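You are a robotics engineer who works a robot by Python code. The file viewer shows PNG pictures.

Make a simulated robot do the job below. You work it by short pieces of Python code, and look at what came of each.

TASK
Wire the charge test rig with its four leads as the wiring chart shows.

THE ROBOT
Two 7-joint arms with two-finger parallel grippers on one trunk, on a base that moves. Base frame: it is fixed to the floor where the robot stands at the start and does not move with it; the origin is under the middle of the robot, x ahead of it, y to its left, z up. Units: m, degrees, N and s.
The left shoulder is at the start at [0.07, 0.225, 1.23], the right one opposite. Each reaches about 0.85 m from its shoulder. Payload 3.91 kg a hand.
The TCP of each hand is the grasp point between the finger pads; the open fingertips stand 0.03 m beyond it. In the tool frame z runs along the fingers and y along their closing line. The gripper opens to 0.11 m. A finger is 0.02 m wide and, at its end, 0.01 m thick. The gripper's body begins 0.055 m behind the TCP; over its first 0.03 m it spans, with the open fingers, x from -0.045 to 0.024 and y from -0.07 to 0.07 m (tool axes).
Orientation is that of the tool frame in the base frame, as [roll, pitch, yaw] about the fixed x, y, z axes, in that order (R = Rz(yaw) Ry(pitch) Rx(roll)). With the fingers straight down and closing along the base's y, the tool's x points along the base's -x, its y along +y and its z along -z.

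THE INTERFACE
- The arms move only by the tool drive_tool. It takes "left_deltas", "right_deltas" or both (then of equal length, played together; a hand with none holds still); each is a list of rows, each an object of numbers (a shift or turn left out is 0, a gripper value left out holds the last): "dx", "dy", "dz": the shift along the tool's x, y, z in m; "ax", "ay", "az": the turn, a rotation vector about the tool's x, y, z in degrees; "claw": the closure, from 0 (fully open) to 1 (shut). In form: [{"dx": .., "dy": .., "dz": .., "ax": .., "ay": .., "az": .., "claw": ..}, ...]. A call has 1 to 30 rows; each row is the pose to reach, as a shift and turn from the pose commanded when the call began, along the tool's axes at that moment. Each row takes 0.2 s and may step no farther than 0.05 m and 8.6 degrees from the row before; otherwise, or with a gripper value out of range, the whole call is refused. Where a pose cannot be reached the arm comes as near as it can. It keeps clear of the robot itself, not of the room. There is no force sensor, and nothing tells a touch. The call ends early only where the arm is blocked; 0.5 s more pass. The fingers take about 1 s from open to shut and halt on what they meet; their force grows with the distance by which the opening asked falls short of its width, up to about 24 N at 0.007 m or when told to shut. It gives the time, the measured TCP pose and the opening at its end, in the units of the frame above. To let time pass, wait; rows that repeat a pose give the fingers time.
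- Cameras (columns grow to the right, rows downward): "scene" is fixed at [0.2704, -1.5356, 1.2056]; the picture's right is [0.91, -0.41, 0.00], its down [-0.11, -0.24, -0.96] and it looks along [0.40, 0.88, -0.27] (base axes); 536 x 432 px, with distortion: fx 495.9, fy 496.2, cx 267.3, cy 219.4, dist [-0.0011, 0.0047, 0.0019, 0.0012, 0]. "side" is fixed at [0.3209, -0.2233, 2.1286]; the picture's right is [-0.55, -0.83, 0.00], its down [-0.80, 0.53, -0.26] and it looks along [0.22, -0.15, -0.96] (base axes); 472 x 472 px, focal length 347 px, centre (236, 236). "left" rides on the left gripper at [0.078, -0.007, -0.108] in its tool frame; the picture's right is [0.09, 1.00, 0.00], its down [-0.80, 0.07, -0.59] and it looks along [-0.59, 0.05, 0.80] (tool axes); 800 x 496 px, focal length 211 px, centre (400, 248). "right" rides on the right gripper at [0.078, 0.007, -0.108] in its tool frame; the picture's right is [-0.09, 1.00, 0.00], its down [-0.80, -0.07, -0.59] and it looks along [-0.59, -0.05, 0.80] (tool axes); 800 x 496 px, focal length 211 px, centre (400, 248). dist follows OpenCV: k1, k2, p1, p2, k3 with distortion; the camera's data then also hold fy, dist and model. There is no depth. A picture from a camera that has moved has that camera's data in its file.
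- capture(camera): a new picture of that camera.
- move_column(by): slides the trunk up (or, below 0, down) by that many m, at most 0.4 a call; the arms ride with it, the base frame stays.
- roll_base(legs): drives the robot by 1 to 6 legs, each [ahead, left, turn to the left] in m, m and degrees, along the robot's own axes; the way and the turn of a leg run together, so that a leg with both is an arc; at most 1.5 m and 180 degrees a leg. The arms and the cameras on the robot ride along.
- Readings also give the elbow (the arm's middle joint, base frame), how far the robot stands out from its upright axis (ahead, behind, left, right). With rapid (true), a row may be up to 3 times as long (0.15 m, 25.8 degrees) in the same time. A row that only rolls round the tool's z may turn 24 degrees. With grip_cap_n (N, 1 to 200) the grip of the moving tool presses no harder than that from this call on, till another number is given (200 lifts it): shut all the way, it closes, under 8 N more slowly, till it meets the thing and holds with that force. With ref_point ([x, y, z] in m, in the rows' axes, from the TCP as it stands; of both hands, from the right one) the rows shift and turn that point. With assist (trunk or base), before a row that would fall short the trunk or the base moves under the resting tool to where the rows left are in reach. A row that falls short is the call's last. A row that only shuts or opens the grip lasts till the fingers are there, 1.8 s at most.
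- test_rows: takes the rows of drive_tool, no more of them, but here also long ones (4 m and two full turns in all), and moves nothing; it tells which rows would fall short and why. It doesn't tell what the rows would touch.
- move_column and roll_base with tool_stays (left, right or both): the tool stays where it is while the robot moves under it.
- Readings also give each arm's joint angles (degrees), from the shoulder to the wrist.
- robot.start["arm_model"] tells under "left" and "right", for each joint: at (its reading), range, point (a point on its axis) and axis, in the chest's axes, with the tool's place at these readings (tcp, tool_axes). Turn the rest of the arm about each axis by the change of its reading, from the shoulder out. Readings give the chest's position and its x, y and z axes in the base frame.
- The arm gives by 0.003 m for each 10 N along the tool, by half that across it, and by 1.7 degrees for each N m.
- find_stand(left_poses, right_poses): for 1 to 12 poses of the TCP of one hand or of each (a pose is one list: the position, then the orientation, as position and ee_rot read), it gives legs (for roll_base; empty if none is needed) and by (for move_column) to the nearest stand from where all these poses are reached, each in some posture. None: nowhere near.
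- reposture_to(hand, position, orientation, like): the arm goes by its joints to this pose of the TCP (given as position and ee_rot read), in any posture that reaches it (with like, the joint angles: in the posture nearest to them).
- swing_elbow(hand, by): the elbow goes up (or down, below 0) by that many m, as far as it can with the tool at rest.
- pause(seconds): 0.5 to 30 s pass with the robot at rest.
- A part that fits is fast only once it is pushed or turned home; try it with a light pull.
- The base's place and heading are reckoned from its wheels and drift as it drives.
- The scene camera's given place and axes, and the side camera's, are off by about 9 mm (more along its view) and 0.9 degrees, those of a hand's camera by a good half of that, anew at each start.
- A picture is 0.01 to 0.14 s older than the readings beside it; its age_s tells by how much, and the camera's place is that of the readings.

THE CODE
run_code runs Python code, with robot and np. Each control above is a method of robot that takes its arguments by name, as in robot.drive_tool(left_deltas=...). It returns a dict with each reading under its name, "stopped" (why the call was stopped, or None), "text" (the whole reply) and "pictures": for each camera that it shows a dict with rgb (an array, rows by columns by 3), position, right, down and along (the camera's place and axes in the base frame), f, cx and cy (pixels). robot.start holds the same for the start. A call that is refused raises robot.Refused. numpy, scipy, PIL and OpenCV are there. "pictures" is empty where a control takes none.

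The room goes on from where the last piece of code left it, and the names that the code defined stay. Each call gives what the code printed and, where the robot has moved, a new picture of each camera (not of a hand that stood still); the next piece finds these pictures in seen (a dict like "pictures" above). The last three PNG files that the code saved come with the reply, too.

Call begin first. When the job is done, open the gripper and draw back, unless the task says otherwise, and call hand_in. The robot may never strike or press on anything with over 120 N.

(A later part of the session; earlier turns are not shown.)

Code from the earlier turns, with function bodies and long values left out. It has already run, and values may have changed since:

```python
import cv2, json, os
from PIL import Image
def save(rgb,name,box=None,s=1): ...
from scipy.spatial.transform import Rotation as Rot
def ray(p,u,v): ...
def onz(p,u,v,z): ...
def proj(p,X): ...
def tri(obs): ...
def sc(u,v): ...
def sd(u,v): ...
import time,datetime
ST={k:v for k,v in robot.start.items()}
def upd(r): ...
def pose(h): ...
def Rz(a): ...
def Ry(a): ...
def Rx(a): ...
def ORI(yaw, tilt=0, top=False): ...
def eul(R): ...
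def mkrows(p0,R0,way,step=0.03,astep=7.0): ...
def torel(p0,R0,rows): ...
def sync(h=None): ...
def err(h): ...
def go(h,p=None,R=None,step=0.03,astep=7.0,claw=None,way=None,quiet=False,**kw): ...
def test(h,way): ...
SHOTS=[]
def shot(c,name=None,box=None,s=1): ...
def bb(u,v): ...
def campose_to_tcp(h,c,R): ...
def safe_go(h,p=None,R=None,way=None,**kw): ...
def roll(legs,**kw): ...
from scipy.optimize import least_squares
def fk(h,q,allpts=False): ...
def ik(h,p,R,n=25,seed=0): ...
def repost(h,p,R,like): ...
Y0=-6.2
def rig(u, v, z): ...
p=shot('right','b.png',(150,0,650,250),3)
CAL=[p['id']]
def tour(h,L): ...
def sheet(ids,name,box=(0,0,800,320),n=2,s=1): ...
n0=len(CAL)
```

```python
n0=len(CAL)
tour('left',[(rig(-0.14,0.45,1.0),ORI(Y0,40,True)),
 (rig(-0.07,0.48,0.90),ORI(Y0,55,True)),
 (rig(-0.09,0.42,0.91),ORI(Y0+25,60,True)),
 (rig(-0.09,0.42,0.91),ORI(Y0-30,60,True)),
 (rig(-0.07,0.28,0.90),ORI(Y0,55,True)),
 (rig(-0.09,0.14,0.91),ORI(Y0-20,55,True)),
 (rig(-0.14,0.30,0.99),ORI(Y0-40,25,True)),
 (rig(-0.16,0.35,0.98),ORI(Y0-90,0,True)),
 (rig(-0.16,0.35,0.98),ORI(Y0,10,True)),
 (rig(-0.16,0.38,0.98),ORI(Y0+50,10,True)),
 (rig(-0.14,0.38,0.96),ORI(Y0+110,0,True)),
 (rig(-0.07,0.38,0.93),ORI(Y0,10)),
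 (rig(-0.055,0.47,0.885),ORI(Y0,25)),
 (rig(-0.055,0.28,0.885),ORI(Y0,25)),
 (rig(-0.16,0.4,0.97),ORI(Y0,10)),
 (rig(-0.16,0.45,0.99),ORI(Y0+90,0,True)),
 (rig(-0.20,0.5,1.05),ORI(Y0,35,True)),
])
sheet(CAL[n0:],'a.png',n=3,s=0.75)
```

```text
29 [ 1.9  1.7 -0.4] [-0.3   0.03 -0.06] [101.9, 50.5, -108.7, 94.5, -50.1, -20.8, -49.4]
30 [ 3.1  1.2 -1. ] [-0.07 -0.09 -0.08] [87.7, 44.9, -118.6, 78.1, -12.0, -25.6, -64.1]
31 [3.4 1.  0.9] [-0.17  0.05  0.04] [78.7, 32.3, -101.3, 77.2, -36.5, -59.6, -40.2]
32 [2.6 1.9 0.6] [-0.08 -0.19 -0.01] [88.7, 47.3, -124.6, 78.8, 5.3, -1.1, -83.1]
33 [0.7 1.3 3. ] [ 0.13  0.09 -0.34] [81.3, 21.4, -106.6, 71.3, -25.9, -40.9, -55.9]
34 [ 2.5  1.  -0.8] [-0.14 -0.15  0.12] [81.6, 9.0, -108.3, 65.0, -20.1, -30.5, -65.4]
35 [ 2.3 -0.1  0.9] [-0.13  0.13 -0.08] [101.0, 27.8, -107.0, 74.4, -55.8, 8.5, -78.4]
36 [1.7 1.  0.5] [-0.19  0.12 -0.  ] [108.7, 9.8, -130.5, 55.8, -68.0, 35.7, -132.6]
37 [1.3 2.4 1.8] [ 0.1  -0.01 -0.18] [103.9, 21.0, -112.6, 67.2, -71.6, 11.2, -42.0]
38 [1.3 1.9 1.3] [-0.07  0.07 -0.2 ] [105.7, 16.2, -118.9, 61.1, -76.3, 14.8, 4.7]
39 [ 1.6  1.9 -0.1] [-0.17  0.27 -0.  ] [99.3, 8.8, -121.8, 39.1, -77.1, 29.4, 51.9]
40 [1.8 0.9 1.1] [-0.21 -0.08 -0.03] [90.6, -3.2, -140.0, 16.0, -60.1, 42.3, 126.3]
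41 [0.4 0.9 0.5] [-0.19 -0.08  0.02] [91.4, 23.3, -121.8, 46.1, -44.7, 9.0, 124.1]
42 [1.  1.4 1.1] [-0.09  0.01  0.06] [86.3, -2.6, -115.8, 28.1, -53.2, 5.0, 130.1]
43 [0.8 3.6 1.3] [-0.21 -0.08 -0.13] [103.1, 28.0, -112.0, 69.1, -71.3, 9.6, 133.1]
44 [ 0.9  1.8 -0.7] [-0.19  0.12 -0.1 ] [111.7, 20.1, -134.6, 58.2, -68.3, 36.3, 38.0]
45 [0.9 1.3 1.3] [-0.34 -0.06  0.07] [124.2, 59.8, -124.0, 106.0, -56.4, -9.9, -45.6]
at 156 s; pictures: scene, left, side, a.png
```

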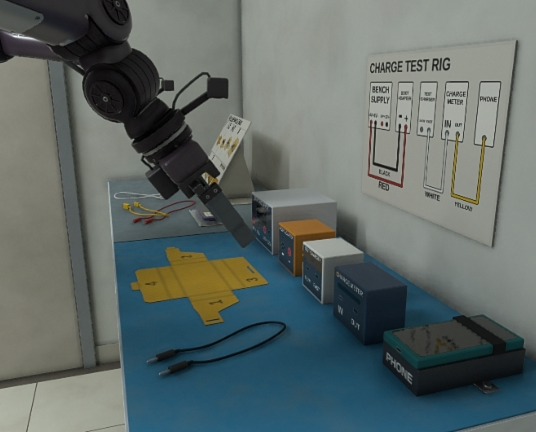

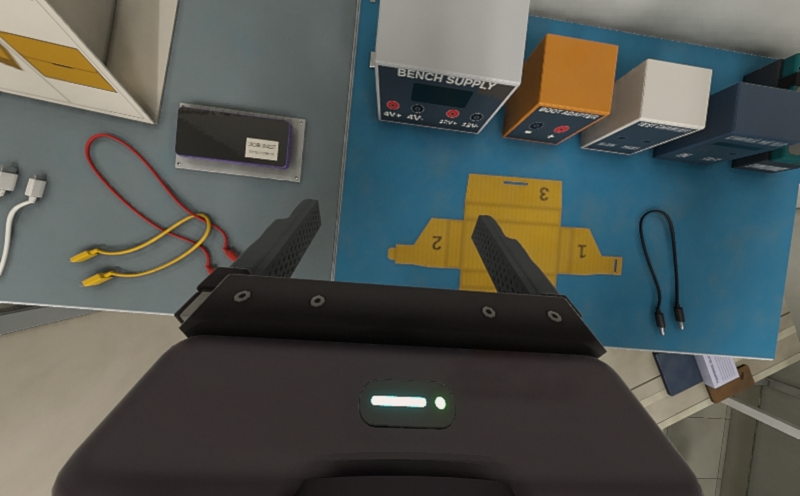

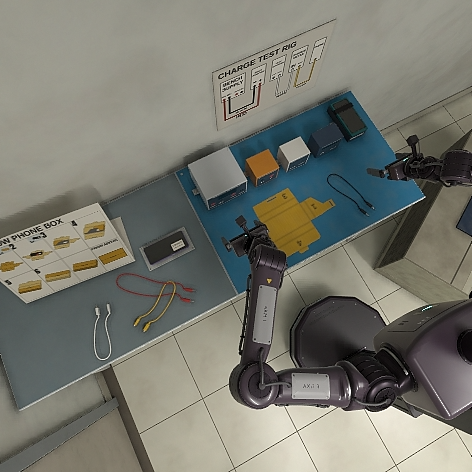

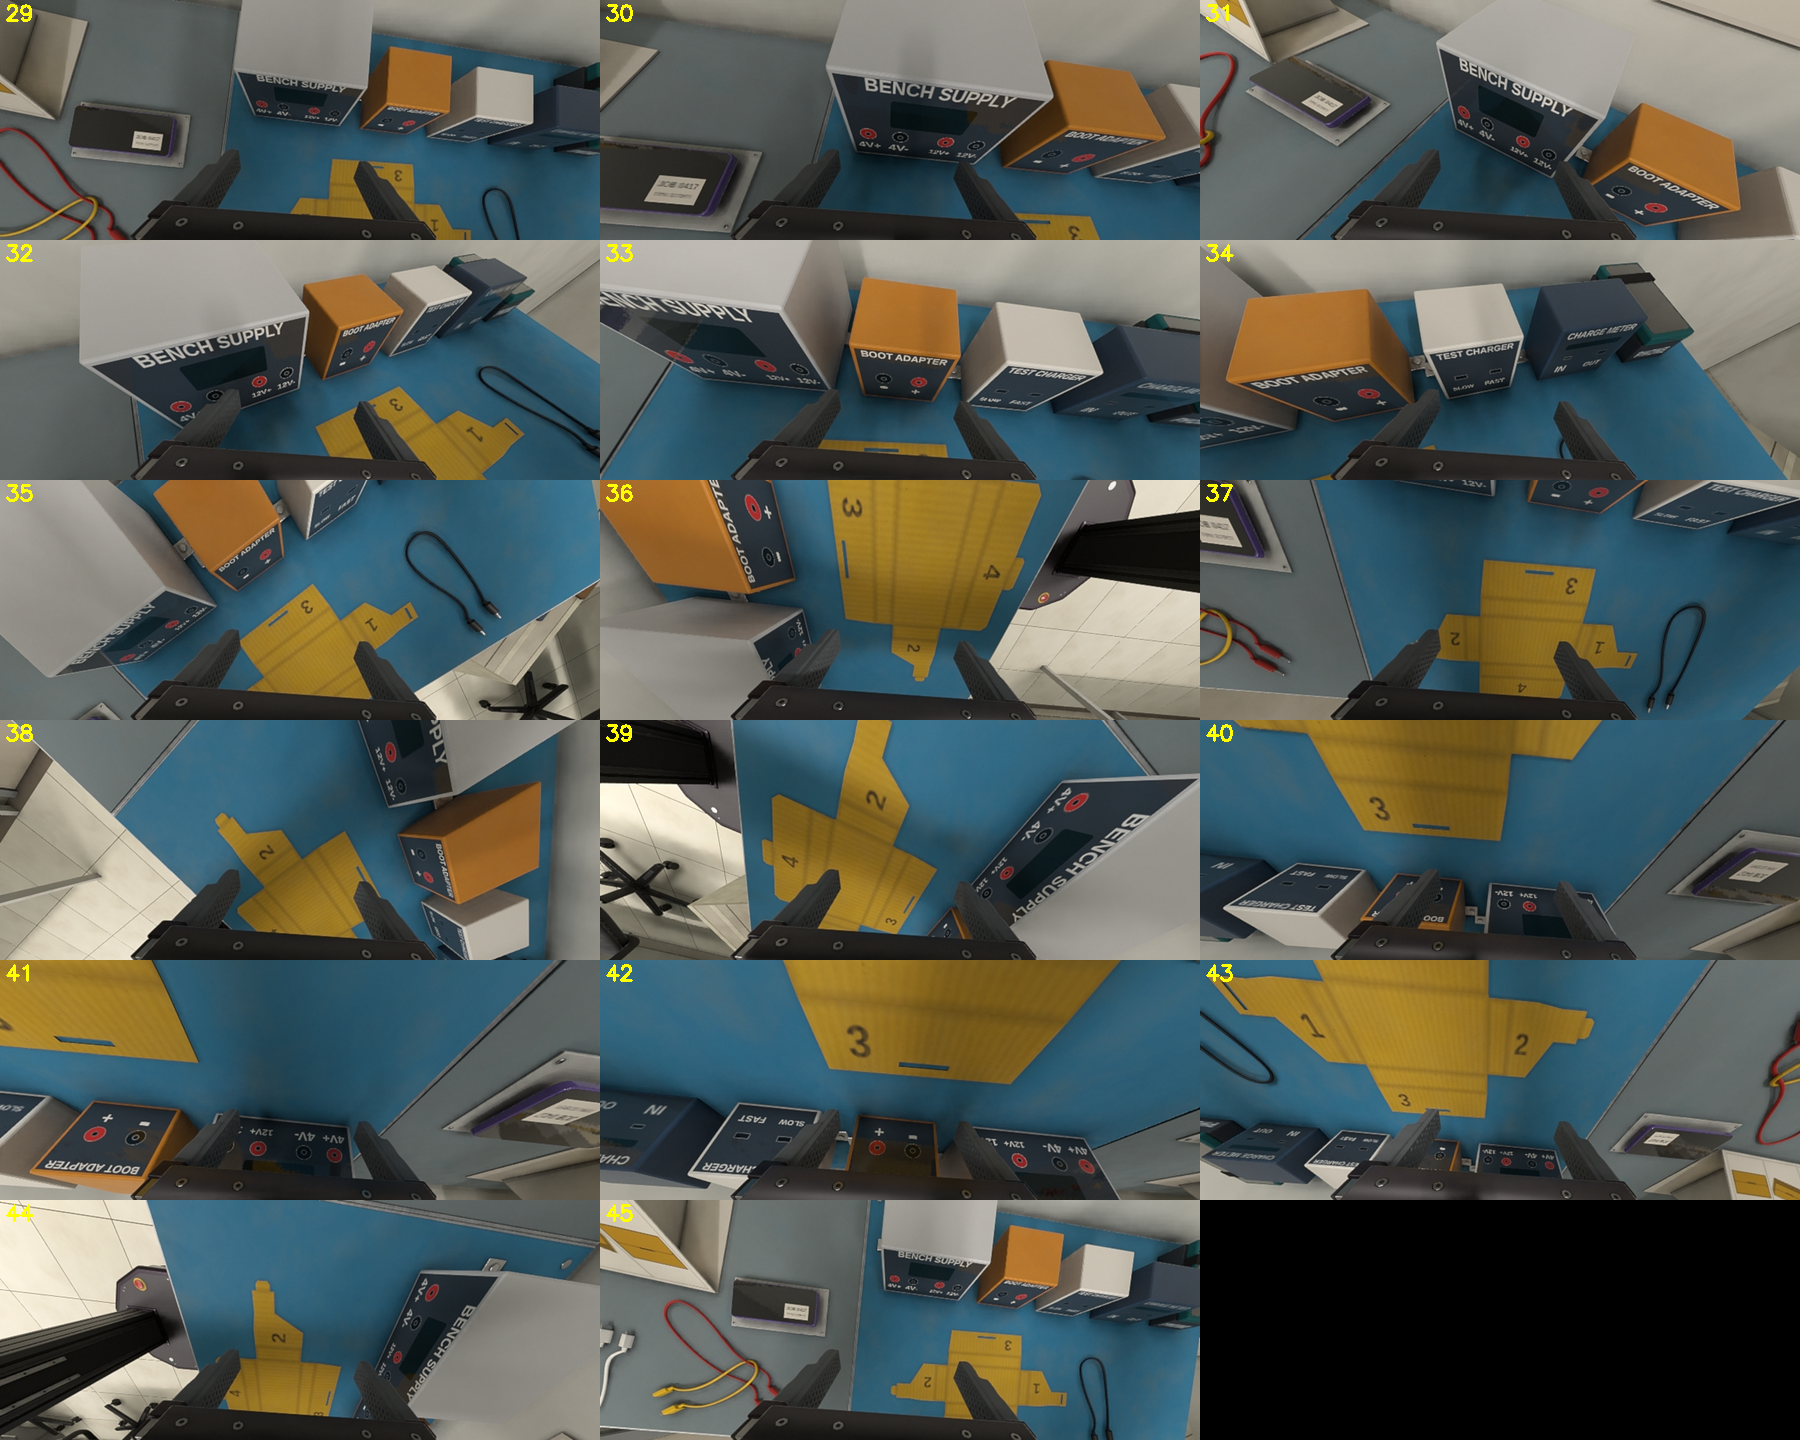

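```python
def torig(X): return Rz(-Y0)@(np.array(X)-np.array([0.70,-0.93,0]))
H=SHOTS
obs0={'SLOW':[(12,358,194),(25,436,251),(23,597,242)],'FAST':[(12,407,191),(25,386,253)],
'IN':[(12,526,184),(23,423,250),(9,219,201)],'OUT':[(12,592,180),(25,214,262),(23,361,254),(9,278,197)],
'PH':[(12,755,171),(25,84,269),(23,221,261),(9,419,189)],'A-':[(12,205,202),(25,606,243)],'A+':[(12,248,200),(25,557,245)],
'4+':[(30,357,177),(41,445,260)],'4-':[(30,400,184),(41,404,256)],'12+':[(30,460,189),(41,344,252),(25,773,234)],'12-':[(30,501,193),(25,726,236)]}
for k,o in obs0.items():
    X,e=tri([(H[i],u,v) for i,u,v in o]);print(k,torig(X),e)
# nominal mounts
for h in('left','right'):
    A=[];
    for i in CAL:
        s=H[i]
        if s['cam']!=h: continue
        p,R=s['tcp'];Rc=np.c_[s['right'],s['down'],s['along']]
        A.append(np.r_[R.T@(s['position']-p),Rot.from_matrix(R.T@Rc).as_rotvec(degrees=True)])
    A=np.array(A);print(h,A.mean(0),A.std(0))
```

```text
SLOW [-0.0062  0.1627  0.8684] [array([5.6, 3.1]), array([6.7, 1.8]), array([-2.3,  1.6])]
FAST [-0.0028  0.1177  0.8645] [array([6.3, 1.4]), array([6.3, 1.2])]
IN [-0.0114  0.0221  0.8722] [array([1.6, 1.1]), array([6.3, 6.6]), array([9.1, 4.1])]
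OUT [-0.0161 -0.0317  0.8722] [array([5.3, 3.8]), array([7.9, 5.3]), array([4.5, 4.7]), array([8.4, 7.6])]
PH [-0.0203 -0.1498  0.8715] [array([2.9, 4.3]), array([8.1, 4.7]), array([7. , 4.4]), array([5.6, 8.6])]
A- [0.0069 0.317  0.865 ] [array([ 5.2, -0.4]), array([5.7, 0.9])]
A+ [0.0049 0.2726 0.8646] [array([ 5. , -0.2]), array([5.4, 0.9])]
4+ [0.0074 0.5202 0.8631] [array([ 1. , -0.2]), array([ 0.9, -0.1])]
4- [0.0033 0.4807 0.8639] [array([ 1.3, -0.2]), array([ 1.2, -0.2])]
12+ [-0.0049  0.4286  0.8713] [array([1. , 2.7]), array([1.9, 3. ]), array([-3. , -0.6])]
12- [-0.0048  0.3937  0.8721] [array([-0.7,  1.4]), array([-1.1,  1.5])]
left [  0.0773  -0.0069  -0.1089 -29.4423 -26.9589  81.8383] [0.0008 0.0012 0.0007 0.0808 0.0693 0.0595]
right [  0.0775   0.0066  -0.108  -27.5629 -30.1477  91.5173] [0.001  0.0008 0.0005 0.0898 0.0557 0.099 ]
at 156 s; pictures: none, as the robot has not moved
```

```python
def nomcam(s):
    Rc=np.c_[s['right'],s['down'],s['along']];U,_,Vt=np.linalg.svd(Rc);return np.array(s['position'],float),U@Vt
def appl(c,d):
    return c[0]+c[1]@d[:3],c[1]@Rot.from_rotvec(d[3:6]).as_matrix()
F=210.9
def pj(c,X):
    Y=(np.atleast_2d(X)-c[0])@c[1];return np.c_[400+F*Y[:,0]/Y[:,2],248+F*Y[:,1]/Y[:,2]]
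o2={k:list(v) for k,v in obs0.items()}
o2['A+']+=[(13,399,171),(15,384,99),(22,632,230),(26,588,257),(28,189,111),(33,425,189),(41,125,232),(36,204,36),(37,532,16)]
o2['A-']+=[(13,353,166),(22,675,228),(33,378,185),(41,181,236),(36,225,102)]
o2['4+']+=[(39,635,109),(44,709,123),(32,240,222),(45,392,105),(14,310,107)]
o2['12+']+=[(32,346,189),(45,452,114),(38,521,43),(13,222,155),(14,371,137)]
o2['3c']=[(19,262,48),(15,408,174),(22,592,151),(25,516,148),(23,722,131),(26,561,204),(28,243,161),(37,526,113),(42,307,144),(40,219,145),(45,562,181),(11,265,190)]
keys=list(o2)
X0=np.array([tri([(H[i],u,v) for i,u,v in o2[k]])[0] for k in keys])
def res(x):
    d={'left':x[:6],'right':x[6:12]};X=x[12:].reshape(-1,3);r=[]
    for j,k in enumerate(keys):
        for i,u,v in o2[k]: r+=list(pj(appl(nomcam(H[i]),d[H[i]['cam']]),X[j])[0]-[u,v])
    return np.r_[r,x[:3]/0.01,x[6:9]/0.01]
s=least_squares(res,np.r_[np.zeros(12),X0.ravel()],loss='soft_l1',x_scale=0.01)
print(s.x[:3]*1000,np.degrees(s.x[3:6]),s.x[6:9]*1000,np.degrees(s.x[9:12]),np.sqrt(np.mean(s.fun**2)),np.abs(s.fun).max())
MOUNT={'left':s.x[:6],'right':s.x[6:12]}
PTS=dict(zip(keys,s.x[12:].reshape(-1,3)))
for k in keys: print(k,torig(PTS[k]))
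```

```text
[1.5492 2.3336 5.755 ] [ 0.3295  0.0039 -0.4853] [5.2217 1.3033 8.5359] [-0.1277  0.0712 -0.6536] 11.329630603160261 131.7263562365796
SLOW [-0.0083  0.1608  0.8685]
FAST [-0.0091  0.1189  0.8684]
IN [-0.0108  0.0216  0.8676]
OUT [-0.0112 -0.0305  0.8675]
PH [-0.0138 -0.1496  0.8673]
A- [-0.0062  0.2994  0.8688]
A+ [-0.0072  0.2588  0.8692]
4+ [-0.0002  0.5186  0.8669]
4- [-0.0038  0.4807  0.8687]
12+ [-0.0024  0.4288  0.8675]
12- [-0.003   0.3924  0.8684]
3c [-0.0678  0.2149  0.8244]
at 156 s; pictures: none, as the robot has not moved
```

```python
for j,k in enumerate(keys):
    keep=[]
    for i,u,v in o2[k]:
        e=pj(appl(nomcam(H[i]),MOUNT[H[i]['cam']]),PTS[k])[0]-[u,v]
        if np.linalg.norm(e)>5: print(k,i,e)
        else: keep.append((i,u,v))
    o2[k]=keep
s=least_squares(res,s.x,loss='soft_l1',x_scale=0.01)
print(s.x[:3]*1000,np.degrees(s.x[3:6]),s.x[6:9]*1000,np.degrees(s.x[9:12]),np.sqrt(np.mean(s.fun**2)),np.abs(s.fun).max())
MOUNT={'left':s.x[:6],'right':s.x[6:12]}
PTS=dict(zip(keys,s.x[12:].reshape(-1,3)))
for k in keys: print(k,torig(PTS[k]))
CAMS={i:appl(nomcam(H[i]),MOUNT[H[i]['cam']]) for i in CAL}
def rect(img,c,O,ex,ey,w,h,res_):
    # O: centre; ex, ey: unit axes of the output's right and down
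    xs=(np.arange(w)-(w-1)/2)*res_;ys=(np.arange(h)-(h-1)/2)*res_
    X=O+xs[None,:,None]*ex+ys[:,None,None]*ey
    Y=(X-c[0])@c[1];z=np.maximum(Y[...,2],1e-3)
    mx=(400+F*Y[...,0]/z).astype(np.float32);my=(248+F*Y[...,1]/z).astype(np.float32)
    return cv2.remap(img,mx,my,cv2.INTER_CUBIC),mx,my
dv=PTS['4+']-PTS['PH'];Y1=np.degrees(np.arctan2(-dv[0],dv[1]));print(Y1)
EV=Rz(Y1)@[0,1,0];EU=Rz(Y1)@[1,0,0];EZ=np.array([0,0,1.])
rows=[]
for i in [8,12,13,25,30,33]:
    rows.append(rect(H[i]['rgb'],CAMS[i],PTS['FAST']+EV*0.07+EZ*0.012,-EV,-EZ,1600,240,0.0005)[0])
save(np.vstack(rows),'a.png')
rows=[]
for i in [28,45]:
    rows.append(rect(H[i]['rgb'],CAMS[i],rig(-0.12,0.2,0.824),-EV,-EU,1600,800,0.0005)[0])
save(np.vstack(rows),'b.png')
```

```text
4+ 44 [-131.7264    0.3246]
3c 37 [0.9967 5.8042]
[1.4005 2.2483 5.3174] [ 0.2711  0.063  -0.5455] [5.1589 1.4191 8.1245] [-0.1421  0.0744 -0.6559] 0.7091714741509161 2.062172903968303
SLOW [-0.0086  0.1608  0.8688]
FAST [-0.0095  0.1189  0.8688]
IN [-0.0111  0.0216  0.868 ]
OUT [-0.0115 -0.0304  0.8679]
PH [-0.0141 -0.1496  0.8676]
A- [-0.0063  0.2994  0.8691]
A+ [-0.0073  0.2588  0.8695]
4+ [-0.0014  0.5182  0.8677]
4- [-0.0039  0.4807  0.8689]
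12+ [-0.0026  0.4289  0.8679]
12- [-0.0033  0.3924  0.8688]
3c [-0.0681  0.2148  0.8248]
-7.284996507437632
at 156 s; pictures: a.png, b.png
```

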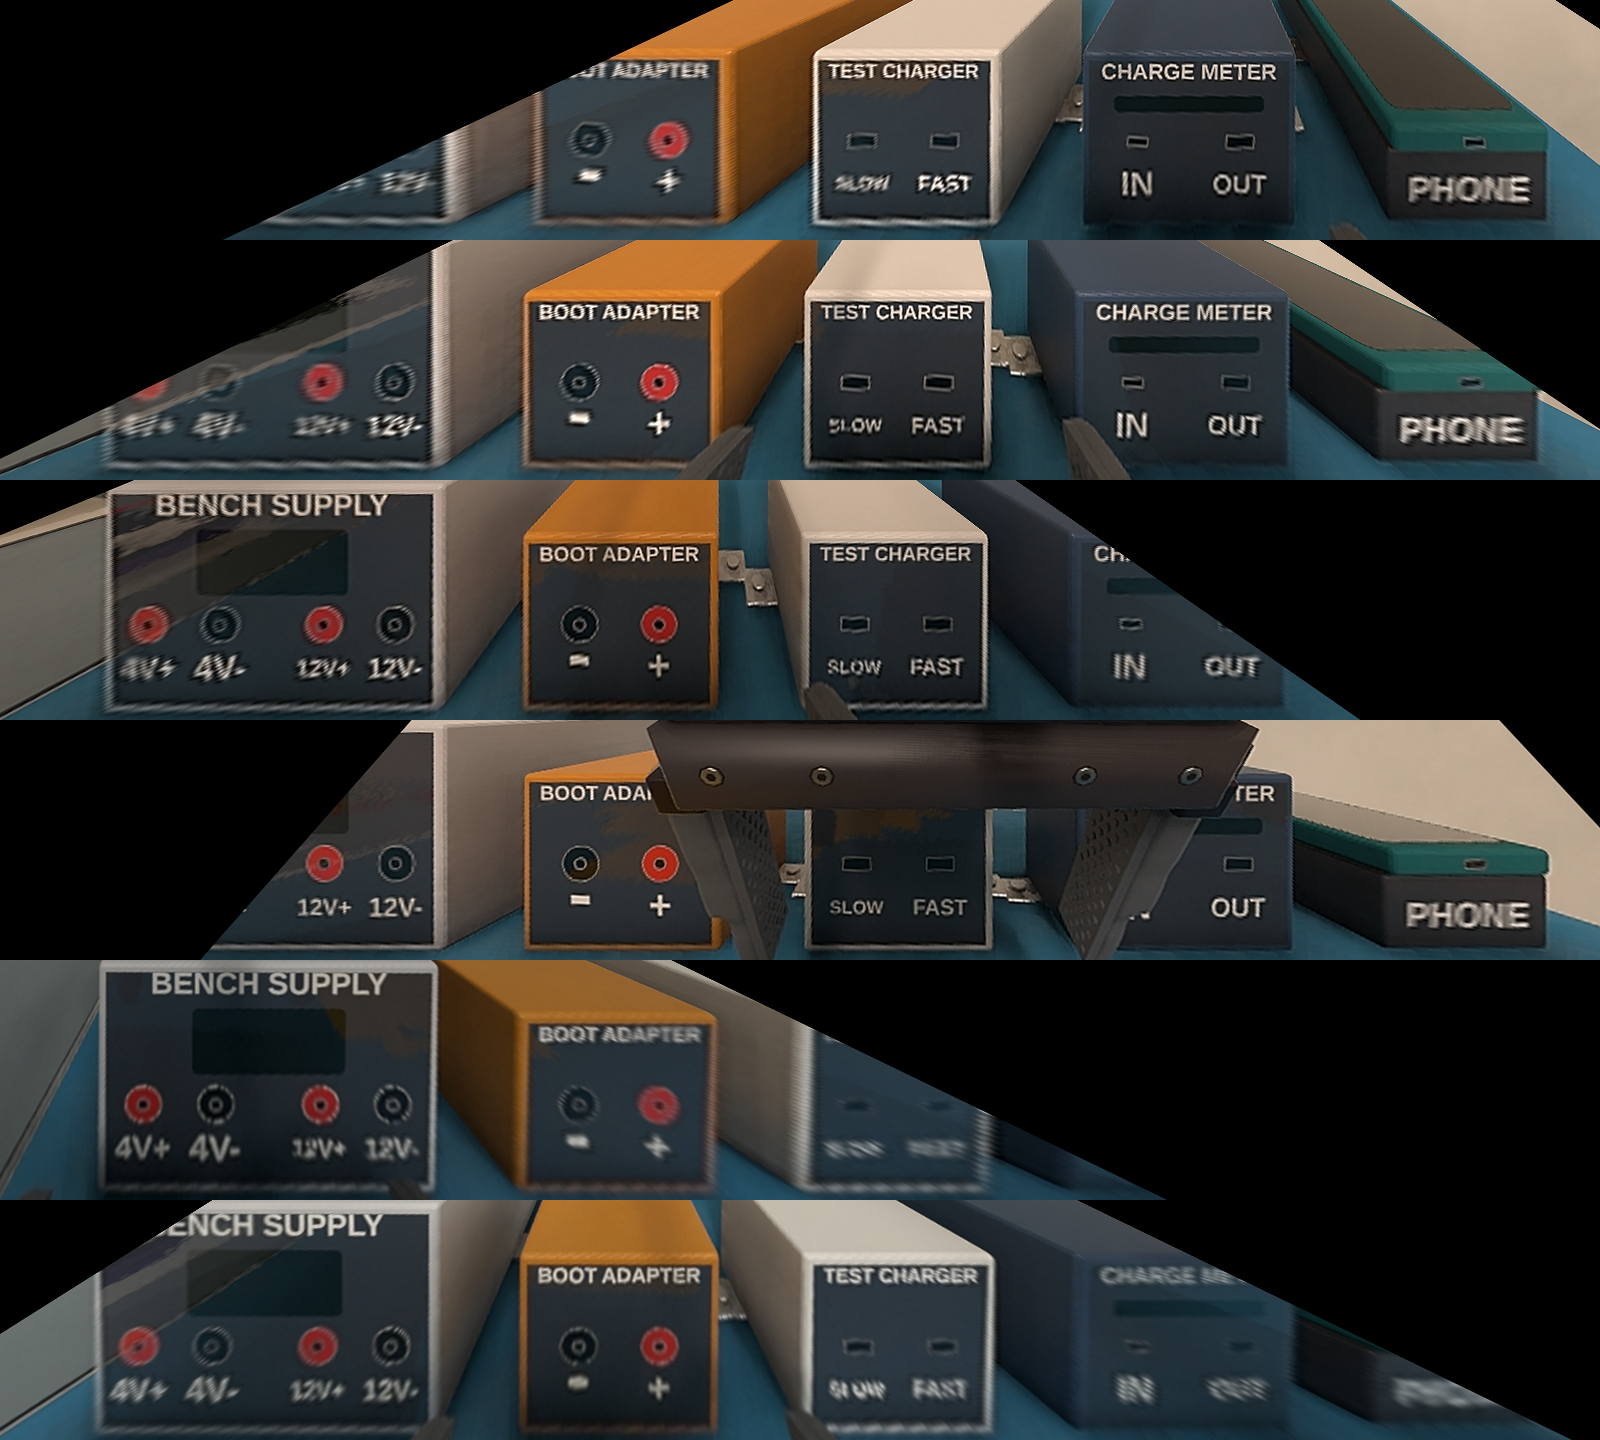

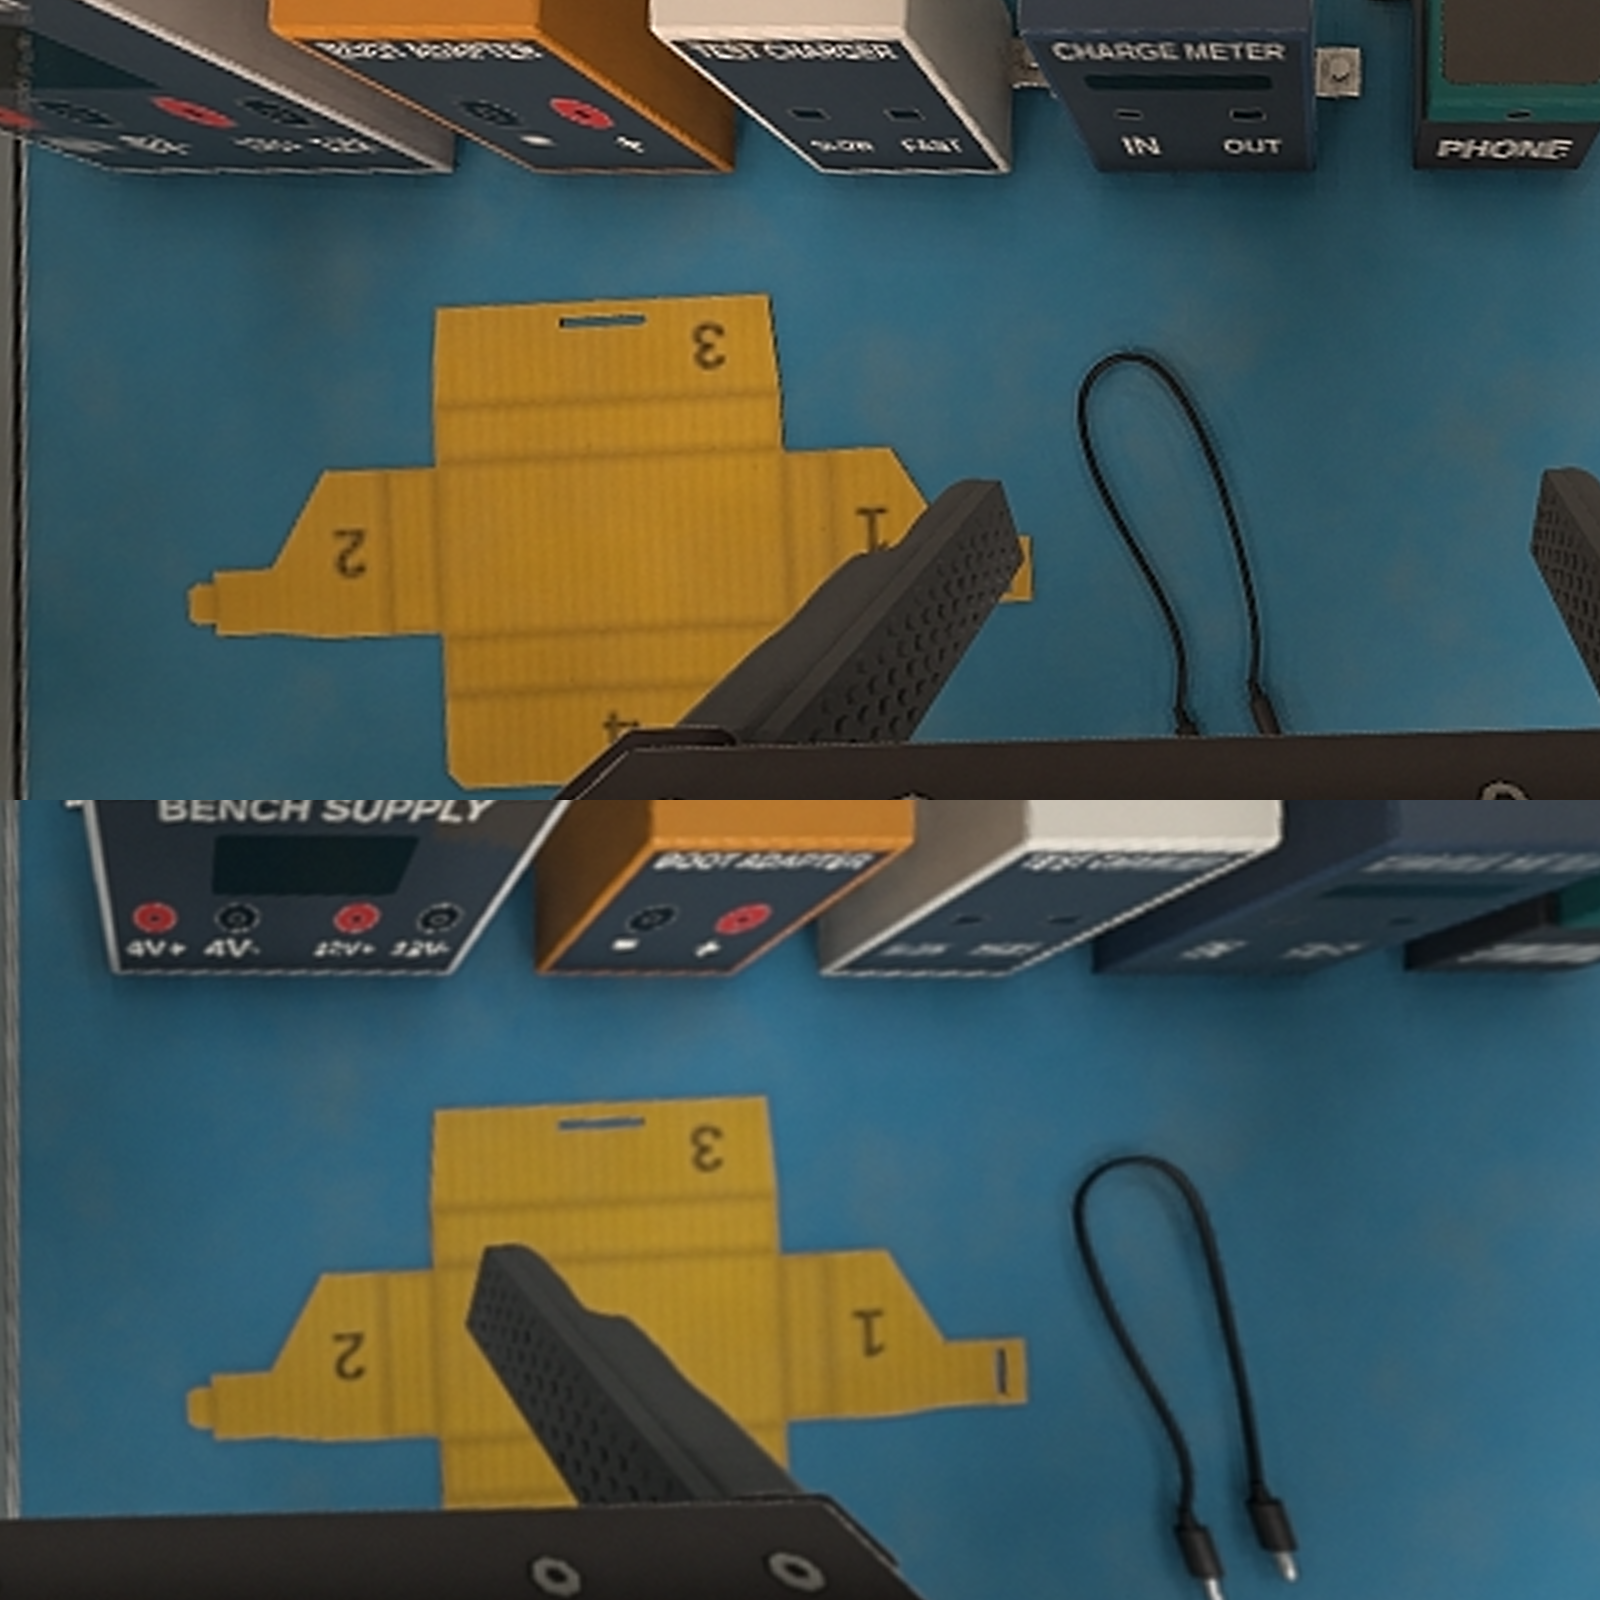

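```python
from scipy.sparse import lil_matrix
O1=PTS['FAST']+EV*0.07+EZ*0.012; O2=rig(-0.12,0.2,0.824)
def fpt(x,y): return O1-EV*(x-799.5)*0.0005-EZ*(y-119.5)*0.0005
def tpt(x,y): return O2-EV*(x-799.5)*0.0005-EU*(y-399.5)*0.0005
LM={}
def addlm(n,ref,X,w,h,face=True): LM[n]=dict(X=X,w=w,h=h,ref=ref,face=face)
for n,ref,x,y,w,h in [('BEN',30,190,23,36,16),('CHSU',30,265,23,36,16),('PPLY',30,345,23,36,16),('4+',30,143,144,24,24),('4-',30,215,144,24,24),('12+',30,320,144,24,24),('12-',30,392,144,24,24),
 ('t4+',30,141,189,32,18),('t4-',30,215,189,32,18),('t12+',30,320,189,32,18),('t12-',30,392,189,32,18),
 ('BOOT',13,565,74,28,13),('ADAP',13,622,74,28,13),('TER',13,675,74,28,13),('A-',13,579,144,24,24),('A+',13,658,144,24,24),('t-',13,579,182,18,14),('t+',13,658,186,18,16),
 ('TEST',12,846,72,28,13),('CHAR',12,897,72,28,13),('GER',12,948,72,28,13),('SLOW',12,855,143,22,14),('FAST',12,938,143,22,14),('tSLOW',12,855,186,32,16),('tFAST',12,937,186,32,16),
 ('CHA',8,1130,72,30,15),('RGE',8,1188,72,30,15),('METER',8,1248,72,30,15),('IN',8,1137,142,18,12),('OUT',8,1239,142,22,14),('tIN',8,1136,185,22,18),('tOUT',8,1239,185,32,18),
 ('PH',9,1470,142,17,10),('tPHO',9,1435,189,32,18),('tNE',9,1500,189,30,18)]:
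    addlm(n,ref,fpt(x,y),w/2,h/2)
for n,x,y in [('b1',437,310),('b2',769,294),('b3',708,345),('b4',562,322),('b5',645,320),('b6',325,471),('b7',350,553),('b8',891,448),('b9',437,467),('b10',784,451),('b11',213,575),('b12',442,633)]:
    addlm(n,28,tpt(x,y),12,12,False)
addlm('b13',45,tpt(868,532),14,14,False);addlm('b14',45,tpt(1003,570),14,18,False)
RES=0.00025
def gray(s):
    if 'g' not in s: s['g']=(np.asarray(s['rgb']).astype(np.float32)@np.array([.55,.35,.1],np.float32))
    return s['g']
def axes(l,T=None):
    a=(-EV,-EZ) if l['face'] else (-EV,-EU)
    return a
def patch(s,c,l,m=0,X=None):
    ex,ey=axes(l);w=2*int(l['w']*4)+1+2*m;h=2*int(l['h']*4)+1+2*m
    return rect(gray(s),c,l['X'] if X is None else X,ex,ey,w,h,RES)
def jac(c,l):
    ex,ey=axes(l);P=pj(c,[l['X'],l['X']+ex*0.001,l['X']+ey*0.001]);return P[0],np.c_[P[1]-P[0],P[2]-P[0]]
def inview(s,uv): return 8<uv[0]<792 and 8<uv[1]<278
def blurJ(T,J,sig):
    C=np.linalg.inv(J.T@J)*(sig*4)**2+np.eye(2)*0.05
    k=int(3*np.sqrt(C.diagonal().max()))+1;k=min(k,20);x,y=np.meshgrid(np.arange(-k,k+1),np.arange(-k,k+1));Ci=np.linalg.inv(C)
    K=np.exp(-.5*(Ci[0,0]*x*x+2*Ci[0,1]*x*y+Ci[1,1]*y*y));return cv2.filter2D(T,-1,(K/K.sum()).astype(np.float32),borderType=cv2.BORDER_REPLICATE)
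def match(s,c,l,m=16,thr=0.75):
    if ((l['X']-c[0])@c[1])[2]<0.03: return None
    if l['face'] and (l['X']-c[0])@EU<0.02: return None
    uv,J=jac(c,l)
    if not inview(s,uv): return None
    sv=np.linalg.svd(J)[1]
    if sv[1]<0.35: return None
    I,mx,my=patch(s,c,l,m)
    if mx.min()<-3 or my.min()<-3 or mx.max()>803: return None
    I=blurJ(I,J,0.6);T=blurJ(l['T'],J,0.7)
    Cc=cv2.matchTemplate(I,T,cv2.TM_CCOEFF_NORMED);y,x=np.unravel_index(Cc.argmax(),Cc.shape)
    if Cc[y,x]<thr or x in(0,2*m) or y in(0,2*m): return None
    g=np.array([Cc[y,x+1]-Cc[y,x-1],Cc[y+1,x]-Cc[y-1,x]])/2
    xy=(Cc[y+1,x+1]+Cc[y-1,x-1]-Cc[y+1,x-1]-Cc[y-1,x+1])/4
    Hs=np.array([[Cc[y,x+1]+Cc[y,x-1]-2*Cc[y,x],xy],[xy,Cc[y+1,x]+Cc[y-1,x]-2*Cc[y,x]]])
    d=np.clip(-np.linalg.solve(Hs-1e-9*np.eye(2),g),-1,1)
    ex,ey=axes(l);X=l['X']+(x+d[0]-m)*RES*ex+(y+d[1]-m)*RES*ey
    return pj(c,X)[0],Cc[y,x],X,sv[1]
for n,l in LM.items(): l['T']=patch(H[l['ref']],CAMS[l['ref']],l)[0]
def matchall(m,thr):
    OB=[]
    for i in CAL:
        for n,l in LM.items():
            r=match(H[i],CAMS[i],l,m,thr)
            if r: OB.append((i,n)+r)
    return OB
def BA(OB,sp=0.001,sr=0.12):
    names=list(LM);ni={n:j for j,n in enumerate(names)};ci={i:j for j,i in enumerate(CAL)}
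    oi=np.array([ci[o[0]] for o in OB]);on=np.array([ni[o[1]] for o in OB]);uv=np.array([o[2] for o in OB])
    Xi=np.array([LM[n]['X'] for n in names]);nc=len(CAL)
    Np=np.array([nomcam(H[i])[0] for i in CAL]);NR=np.array([nomcam(H[i])[1] for i in CAL]);isr=np.array([H[i]['cam']=='right' for i in CAL]).astype(int)
    def cams(x):
        d=x[:12].reshape(2,6)[isr]+x[12:12+6*nc].reshape(nc,6)
        return Np+np.einsum('nij,nj->ni',NR,d[:,:3]),NR@Rot.from_rotvec(d[:,3:]).as_matrix()
    def f(x):
        p,R=cams(x);X=x[12+6*nc:].reshape(-1,3)
        Y=np.einsum('ni,nij->nj',X[on]-p[oi],R[oi]);e=(np.c_[400+F*Y[:,0]/Y[:,2],248+F*Y[:,1]/Y[:,2]]-uv)/0.15
        n2=(e**2).sum(1,keepdims=True)/4+1e-12;e=e*np.sqrt(np.log1p(n2)/n2)
        return np.r_[e.ravel(),(x[12:12+6*nc].reshape(nc,6)/([sp]*3+[np.radians(sr)]*3)).ravel(),(X-Xi).ravel()/0.02]
    x0=np.r_[MOUNT['left'],MOUNT['right'],np.concatenate([DEL.get(i,np.zeros(6)) for i in CAL]),Xi.ravel()]
    s=least_squares(f,x0,x_scale=0.001,max_nfev=30);x=s.x
    MOUNT['left'],MOUNT['right']=x[:6],x[6:12];p,R=cams(x)
    for j,i in enumerate(CAL): CAMS[i]=(p[j],R[j]);DEL[i]=x[12+6*j:18+6*j]
    for j,n in enumerate(names): LM[n]['X']=x[12+6*nc+3*j:15+6*nc+3*j]
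    e=np.array([np.linalg.norm(pj(CAMS[o[0]],LM[o[1]]['X'])[0]-o[2]) for o in OB])
    print(len(OB),'median',np.median(e),'n>0.7',(e>0.7).sum(),'mounts',x[:3]*1000,np.degrees(x[3:6]),x[6:9]*1000,np.degrees(x[9:12]))
    return e
DEL={}
t0=time.time();OB=matchall(20,0.8);e=BA(OB);print(time.time()-t0)
```

```text
750 median 0.06820135883411323 n>0.7 4 mounts [0.3379 0.4778 6.1875] [-0.1575  0.3743 -0.5583] [4.7726 1.5147 7.6855] [-0.1794  0.151  -0.7189]
26.32052731513977
at 156 s; pictures: none, as the robot has not moved
```

```python
def retemplate(OB,e):
    for n,l in LM.items():
        acc=0;ws=0
        for o,ee in zip(OB,e):
            if o[1]!=n or ee>0.4 or o[3]<0.85: continue
            I=patch(H[o[0]],CAMS[o[0]],l)[0];I=(I-I.mean())/I.std();w=o[5]**4*(2 if H[o[0]]['cam']=='right' else 1)
            acc=acc+w*I;ws+=w
        if ws: l['T']=(acc/ws).astype(np.float32)
retemplate(OB,e);OB=matchall(8,0.8);e=BA(OB);retemplate(OB,e)
nm={h:(np.array([0.078,y,-0.108])) for h,y in(('left',-.007),('right',.007))}
TM={}
for h in('left','right'):
    ids=[i for i in CAL if H[i]['cam']==h and sum(o[0]==i for o in OB)>=8]
    for src in('tcp','cmd','cap'):
        # fit mount (and a base offset) for this pose source
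        def srcp(i): return nomcam(H[i]) if src=='cap' else H[i][src]
        p,R=srcp(ids[0]);m0=np.r_[R.T@(CAMS[ids[0]][0]-p),Rot.from_matrix(R.T@CAMS[ids[0]][1]).as_rotvec()]
        def f(x):
            r=[]
            for i in ids:
                p,R=srcp(i);E=Rot.from_rotvec(x[9:]).as_matrix();c=appl((E@(p-O1)+O1+x[6:9],E@R),x[:6])
                r+=list((c[0]-CAMS[i][0])*1000)+list(Rot.from_matrix(c[1]@CAMS[i][1].T).as_rotvec(degrees=True)*5)
            return np.array(r)
        s=least_squares(f,np.r_[m0,np.zeros(6)],x_scale=0.001);rr=s.fun.reshape(-1,6)
        print(h,src,'mount',s.x[:3]*1000,np.degrees(s.x[3:6]),'E',s.x[6:9]*1000,np.degrees(s.x[9:]),'rms mm',rr[:,:3].std(0),'deg',rr[:,3:].std(0)/5)
        TM[h,src]=s.x
def r2(X): d=np.array(X)-LM['FAST']['X'];return np.array([d@EU,d@EV,X[2]])*1000
for n,l in LM.items(): print(n,r2(l['X']).round(2),sum(o[1]==n for o in OB))
ims=[]
for n in ['4+','4-','A-','A+','SLOW','FAST','IN','OUT','PH']:
    T=LM[n]['T'];T=((T-T.min())/(T.max()-T.min())*255).astype(np.uint8);c=np.zeros((97,97),np.uint8);y=(97-T.shape[0])//2;x=(97-T.shape[1])//2;c[y:y+T.shape[0],x:x+T.shape[1]]=T;ims.append(cv2.resize(c,None,fx=4,fy=4,interpolation=cv2.INTER_CUBIC))
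save(np.vstack([np.hstack(ims[i:i+3]) for i in(0,3,6)]),'a.png')
```

```text
763 median 0.06536609334038196 n>0.7 2 mounts [0.367  0.4758 6.183 ] [-0.1589  0.3673 -0.5578] [4.7741 1.4932 7.71  ] [-0.183   0.1508 -0.7224]
left tcp mount [  73.3681   -5.9734 -103.7306] [-29.6691 -26.913   81.2613] E [-0.2112  0.6423  0.4   ] [-0.0267 -0.0353  0.1099] rms mm [0.5536 0.4486 0.4261] deg [0.0542 0.0752 0.0637]
left cmd mount [  73.7005   -5.8556 -103.6101] [-29.6381 -26.9533  81.3209] E [1.3188 1.8794 1.6123] [-0.1961 -0.0238  0.105 ] rms mm [0.7532 0.5978 0.9565] deg [0.1066 0.0922 0.1343]
left cap mount [0.3713 0.7666 5.5462] [-0.1667  0.3628 -0.546 ] E [ 0.5228 -0.025  -0.585 ] [ 0.0005 -0.0264  0.0173] rms mm [0.4417 0.6998 0.5636] deg [0.0484 0.0592 0.0587]
right tcp mount [  71.3084   10.8942 -102.3687] [-27.567  -30.2938  90.7215] E [-0.3274  0.1254  0.1044] [ 0.0069  0.0409 -0.0245] rms mm [0.5742 0.6961 0.4937] deg [0.0479 0.0788 0.0689]
right cmd mount [  71.5315   11.0241 -102.5248] [-27.5749 -30.3278  90.8264] E [-2.6056  0.9605  0.9931] [0.2018 0.0419 0.276 ] rms mm [0.7708 0.8417 0.8452] deg [0.1405 0.0987 0.1237]
right cap mount [4.8621 1.335  8.129 ] [-0.1765  0.1355 -0.6886] E [-0.4894  0.0802  0.2739] [-0.0149  0.0233  0.0419] rms mm [0.553  0.6008 0.5031] deg [0.0472 0.0569 0.0528]
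BEN [ -0.27 375.37 927.81] 10
CHSU [ -0.24 338.17 927.99] 11
PPLY [ -0.2  298.41 928.14] 11
4+ [ -0.45 398.18 867.32] 12
4- [ -0.33 362.52 867.42] 12
12+ [ -0.33 310.32 867.57] 17
12- [ -0.23 274.31 867.85] 15
t4+ [ -0.33 399.17 844.47] 11
t4- [ -0.27 362.4  844.83] 11
t12+ [ -0.19 309.98 844.82] 17
t12- [ -0.17 274.02 844.95] 18
BOOT [ -0.07 188.35 903.03] 17
ADAP [ -0.02 159.51 903.06] 18
TER [  0.   132.69 903.01] 20
A- [ -0.13 181.17 867.65] 17
A+ [ -0.04 141.28 867.57] 20
t- [ -0.04 181.18 848.24] 20
t+ [  0.05 141.26 846.12] 17
TEST [  0.21  46.62 903.08] 16
CHAR [  0.26  20.88 903.08] 15
GER [  0.28  -4.89 903.15] 17
SLOW [ -0.05  41.89 867.45] 20
FAST [  0.     0.   867.46] 21
tSLOW [  0.18  42.02 845.24] 16
tFAST [  0.26   0.58 845.34] 19
CHA [  0.4  -94.33 902.92] 15
RGE [   0.45 -123.84  902.97] 15
METER [   0.52 -154.37  903.04] 15
IN [  0.2  -98.11 867.42] 19
OUT [   0.24 -149.86  867.64] 16
tIN [  0.43 -97.54 845.13] 19
tOUT [   0.48 -149.97  845.29] 17
PH [   0.43 -266.16  869.25] 11
tPHO [   2.58 -248.3   841.66] 13
tNE [   2.6  -281.76  841.86] 10
b1 [-68.57 259.75 824.17] 18
b2 [-60.4   93.5  824.66] 22
b3 [-86.03 124.32 824.13] 18
b4 [-74.55 196.87 824.33] 21
b5 [-73.49 155.54 824.2 ] 19
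b6 [-149.46  315.65  824.03] 13
b7 [-190.41  302.78  824.2 ] 12
b8 [-137.18   32.71  824.74] 17
b9 [-147.02  259.87  823.96] 16
b10 [-138.86   86.12  824.43] 16
b11 [-201.44  371.28  824.05] 9
b12 [-230.07  257.3   823.93] 11
b13 [-178.08   42.49  824.27] 13
b14 [-196.99  -25.47  824.58] 10
at 156 s; pictures: a.png
```

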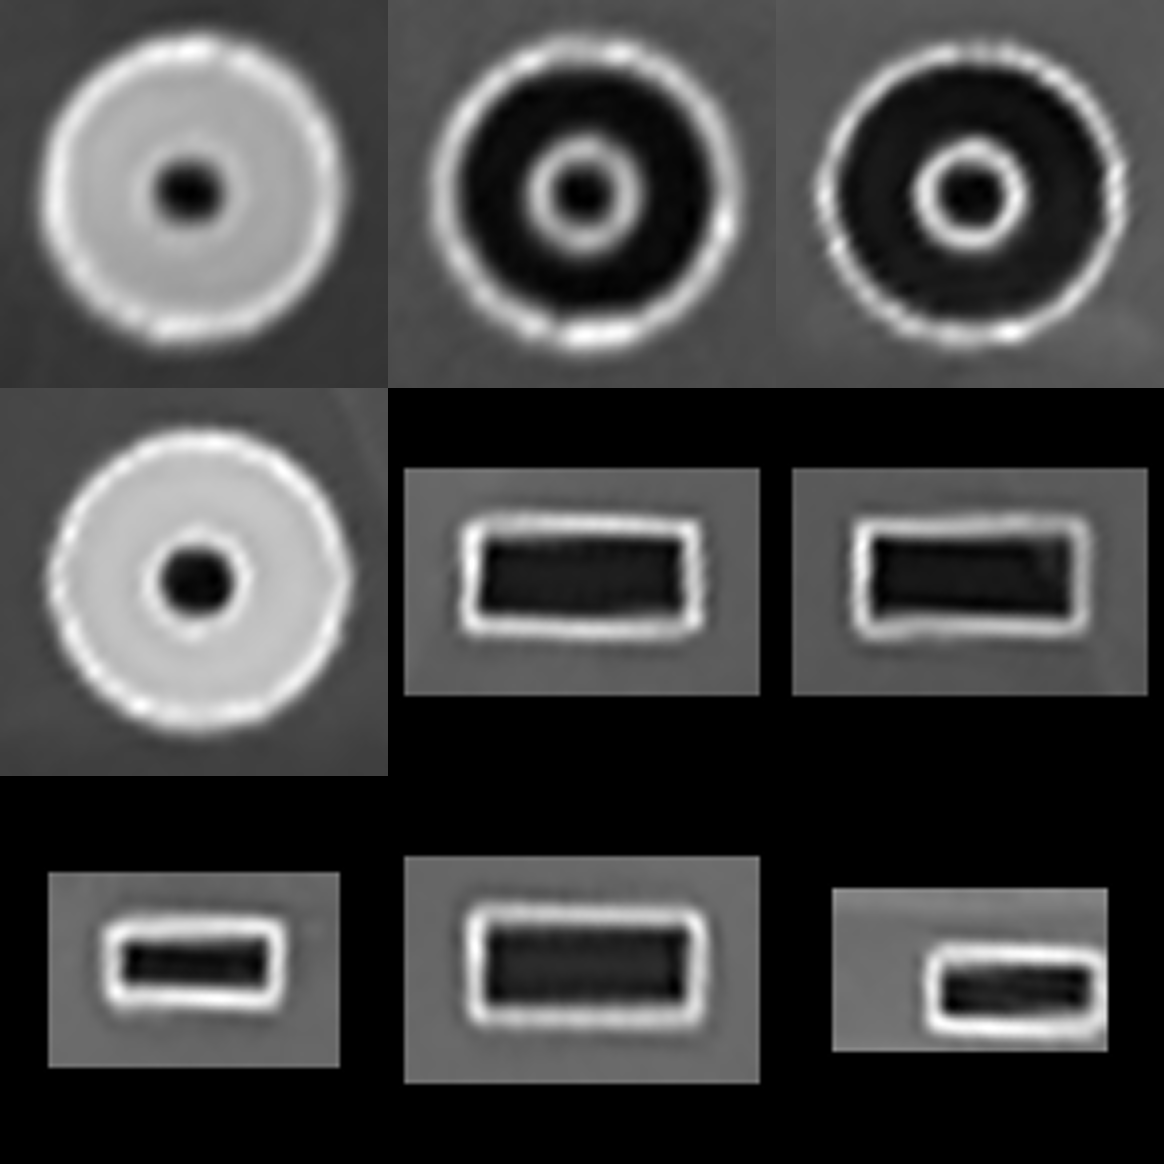

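```python
# recentre socket landmarks by symmetry
LM['PH']['X']=LM['PH']['X']-EV*0.0029-EZ*0.0011
retemplate(OB,e)
SOCK={}
for n in ['4+','4-','A-','A+','FAST','IN','OUT','PH']:
    T=LM[n]['T'];Tf=T[::-1,::-1][6:-6,6:-6].copy();Cc=cv2.matchTemplate(T,Tf,cv2.TM_CCOEFF_NORMED);y,x=np.unravel_index(Cc.argmax(),Cc.shape)
    dx=(Cc[y,x+1]-Cc[y,x-1])/2/(2*Cc[y,x]-Cc[y,x+1]-Cc[y,x-1]);dy=(Cc[y+1,x]-Cc[y-1,x])/2/(2*Cc[y,x]-Cc[y+1,x]-Cc[y-1,x])
    SOCK[n]=LM[n]['X']-EV*(x+dx-6)/2*RES-EZ*(y+dy-6)/2*RES;print(n,r2(SOCK[n]).round(2))
dv=SOCK['4+']-SOCK['PH'];YAW=np.degrees(np.arctan2(-dv[0],dv[1]));print(YAW,Y1)
ORG=LM['FAST']['X']*[1,1,0]
def W(u,v,z): return ORG+EU*u+EV*v+EZ*z
MT={h:(TM[h,'tcp'][:3],Rot.from_rotvec(TM[h,'tcp'][3:6]).as_matrix()) for h in('left','right')}
BASE=[np.zeros(3),np.eye(3)]   # map <- odometry frame
def o2m(p,R): return BASE[1]@p+BASE[0],BASE[1]@R
def m2o(p,R): return BASE[1].T@(np.array(p)-BASE[0]),BASE[1].T@R
def cam2tcp(h,c): R=c[1]@MT[h][1].T;return c[0]-R@MT[h][0],R
def tcp2cam(h,p,R): return p+R@MT[h][0],R@MT[h][1]
def priorcam(s):
    h=s['cam'];a=appl(nomcam(s),MOUNT[h]);b=tcp2cam(h,*s['tcp'])
    return o2m((a[0]+b[0])/2,Rot.from_matrix([a[1],b[1]]).mean().as_matrix())
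def localize(s,m=12,sp=0.0007,sr=0.08,verbose=True,table=True,thr=0.8):
    c0=priorcam(s);c=c0;d=np.zeros(6);ob=[]
    for it in range(2):
        ob=[(n,match(s,c,l,m if it==0 else 6,thr)) for n,l in LM.items() if table or l['face']];ob=[(n,r) for n,r in ob if r]
        if len(ob)<2: break
        X=np.array([LM[n]['X'] for n,r in ob]);uv=np.array([r[0] for n,r in ob])
        def f(d):
            e=(pj(appl(c0,d),X)-uv)/0.12;n2=(e**2).sum(1,keepdims=True)/4+1e-12
            return np.r_[(e*np.sqrt(np.log1p(n2)/n2)).ravel(),d[:3]/sp,d[3:]/np.radians(sr)]
        def f0(d): return np.r_[((pj(appl(c0,d),X)-uv)/0.3).ravel(),d[:3]/sp,d[3:]/np.radians(sr)]
        d=least_squares(f0,d,x_scale=0.001,loss='soft_l1').x
        d=least_squares(f,d,x_scale=0.001).x;c=appl(c0,d)
    s['c']=c;s['T']=cam2tcp(s['cam'],c);s['n']=len(ob)
    if verbose:
        ee=np.linalg.norm(pj(c,X)-uv,axis=1) if len(ob)>=2 else [9]
        print('loc',s['id'],s['cam'],'n',len(ob),'med',round(float(np.median(ee)),2),'d',(d[:3]*1000).round(1),np.degrees(d[3:]).round(2),'tcp',r2(s['T'][0]).round(1))
    return c
def look(h,**kw):
    s=shot(h);localize(s,**kw);return s
def mv(h,p,R,**kw): return safe_go(h,*m2o(p,R),**kw)
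def mvw(h,way,**kw): return safe_go(h,way=[m2o(p,R) for p,R in way],**kw)
def topview(s,X,w=0.12,h=0.12,res=0.0002,grid=0.01):
    im=rect(s['rgb'],s['c'],X,-EV,-EU,int(w/res),int(h/res),res)[0].copy();q=r2(X)/1000
    for v in np.arange(np.ceil((q[1]-w/2)/grid),np.floor((q[1]+w/2)/grid)+1)*grid:
        x=int(round((q[1]-v)/res+(im.shape[1]-1)/2));cv2.line(im,(x,0),(x,8),(255,255,0),1)
        if round(v/grid)%2==0: cv2.putText(im,str(int(round(v*1000))),(x-14,22),0,0.4,(255,255,0),1)
    for u in np.arange(np.ceil((q[0]-h/2)/grid),np.floor((q[0]+h/2)/grid)+1)*grid:
        y=int(round((q[0]-u)/res+(im.shape[0]-1)/2));cv2.line(im,(0,y),(8,y),(255,255,0),1)
        if round(u/grid)%2==0: cv2.putText(im,str(int(round(u*1000))),(10,y+4),0,0.4,(255,255,0),1)
    return im
mvw('right',[(W(-0.28,-0.14,1.0),ORI(YAW-90,0,True)),(W(-0.27,-0.14,0.93),ORI(YAW+180,20,True))])
s1=look('right')
save(topview(s1,W(-0.29,-0.135,0.829),0.12,0.12,0.00012),'a.png')
```

```text
4+ [ -0.45 398.35 867.58]
4- [ -0.33 362.32 867.51]
A- [ -0.13 181.06 867.63]
A+ [ -0.04 140.95 867.64]
FAST [  0.    -0.09 867.79]
IN [  0.2  -98.16 867.86]
OUT [   0.24 -150.14  867.88]
PH [   0.43 -269.07  867.94]
-7.209937151433223 -7.284996507437632
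NOT MOVED: right hand would fall short: row 6 (row 6: joint 3, 7 at its end (1 is at the shoulder); short by 0.003 m and 43.0 degrees; another posture of the arm reaches the last pose; with assist the robot looks for a place from which the rows are in reach)
loc 46 right n 27 med 0.06 d [-0.2  0.7 -0.3] [-0.04 -0.06  0.09] tcp [-209.7 -175.7 1050.4]
at 156 s; pictures: scene, side, a.png
```

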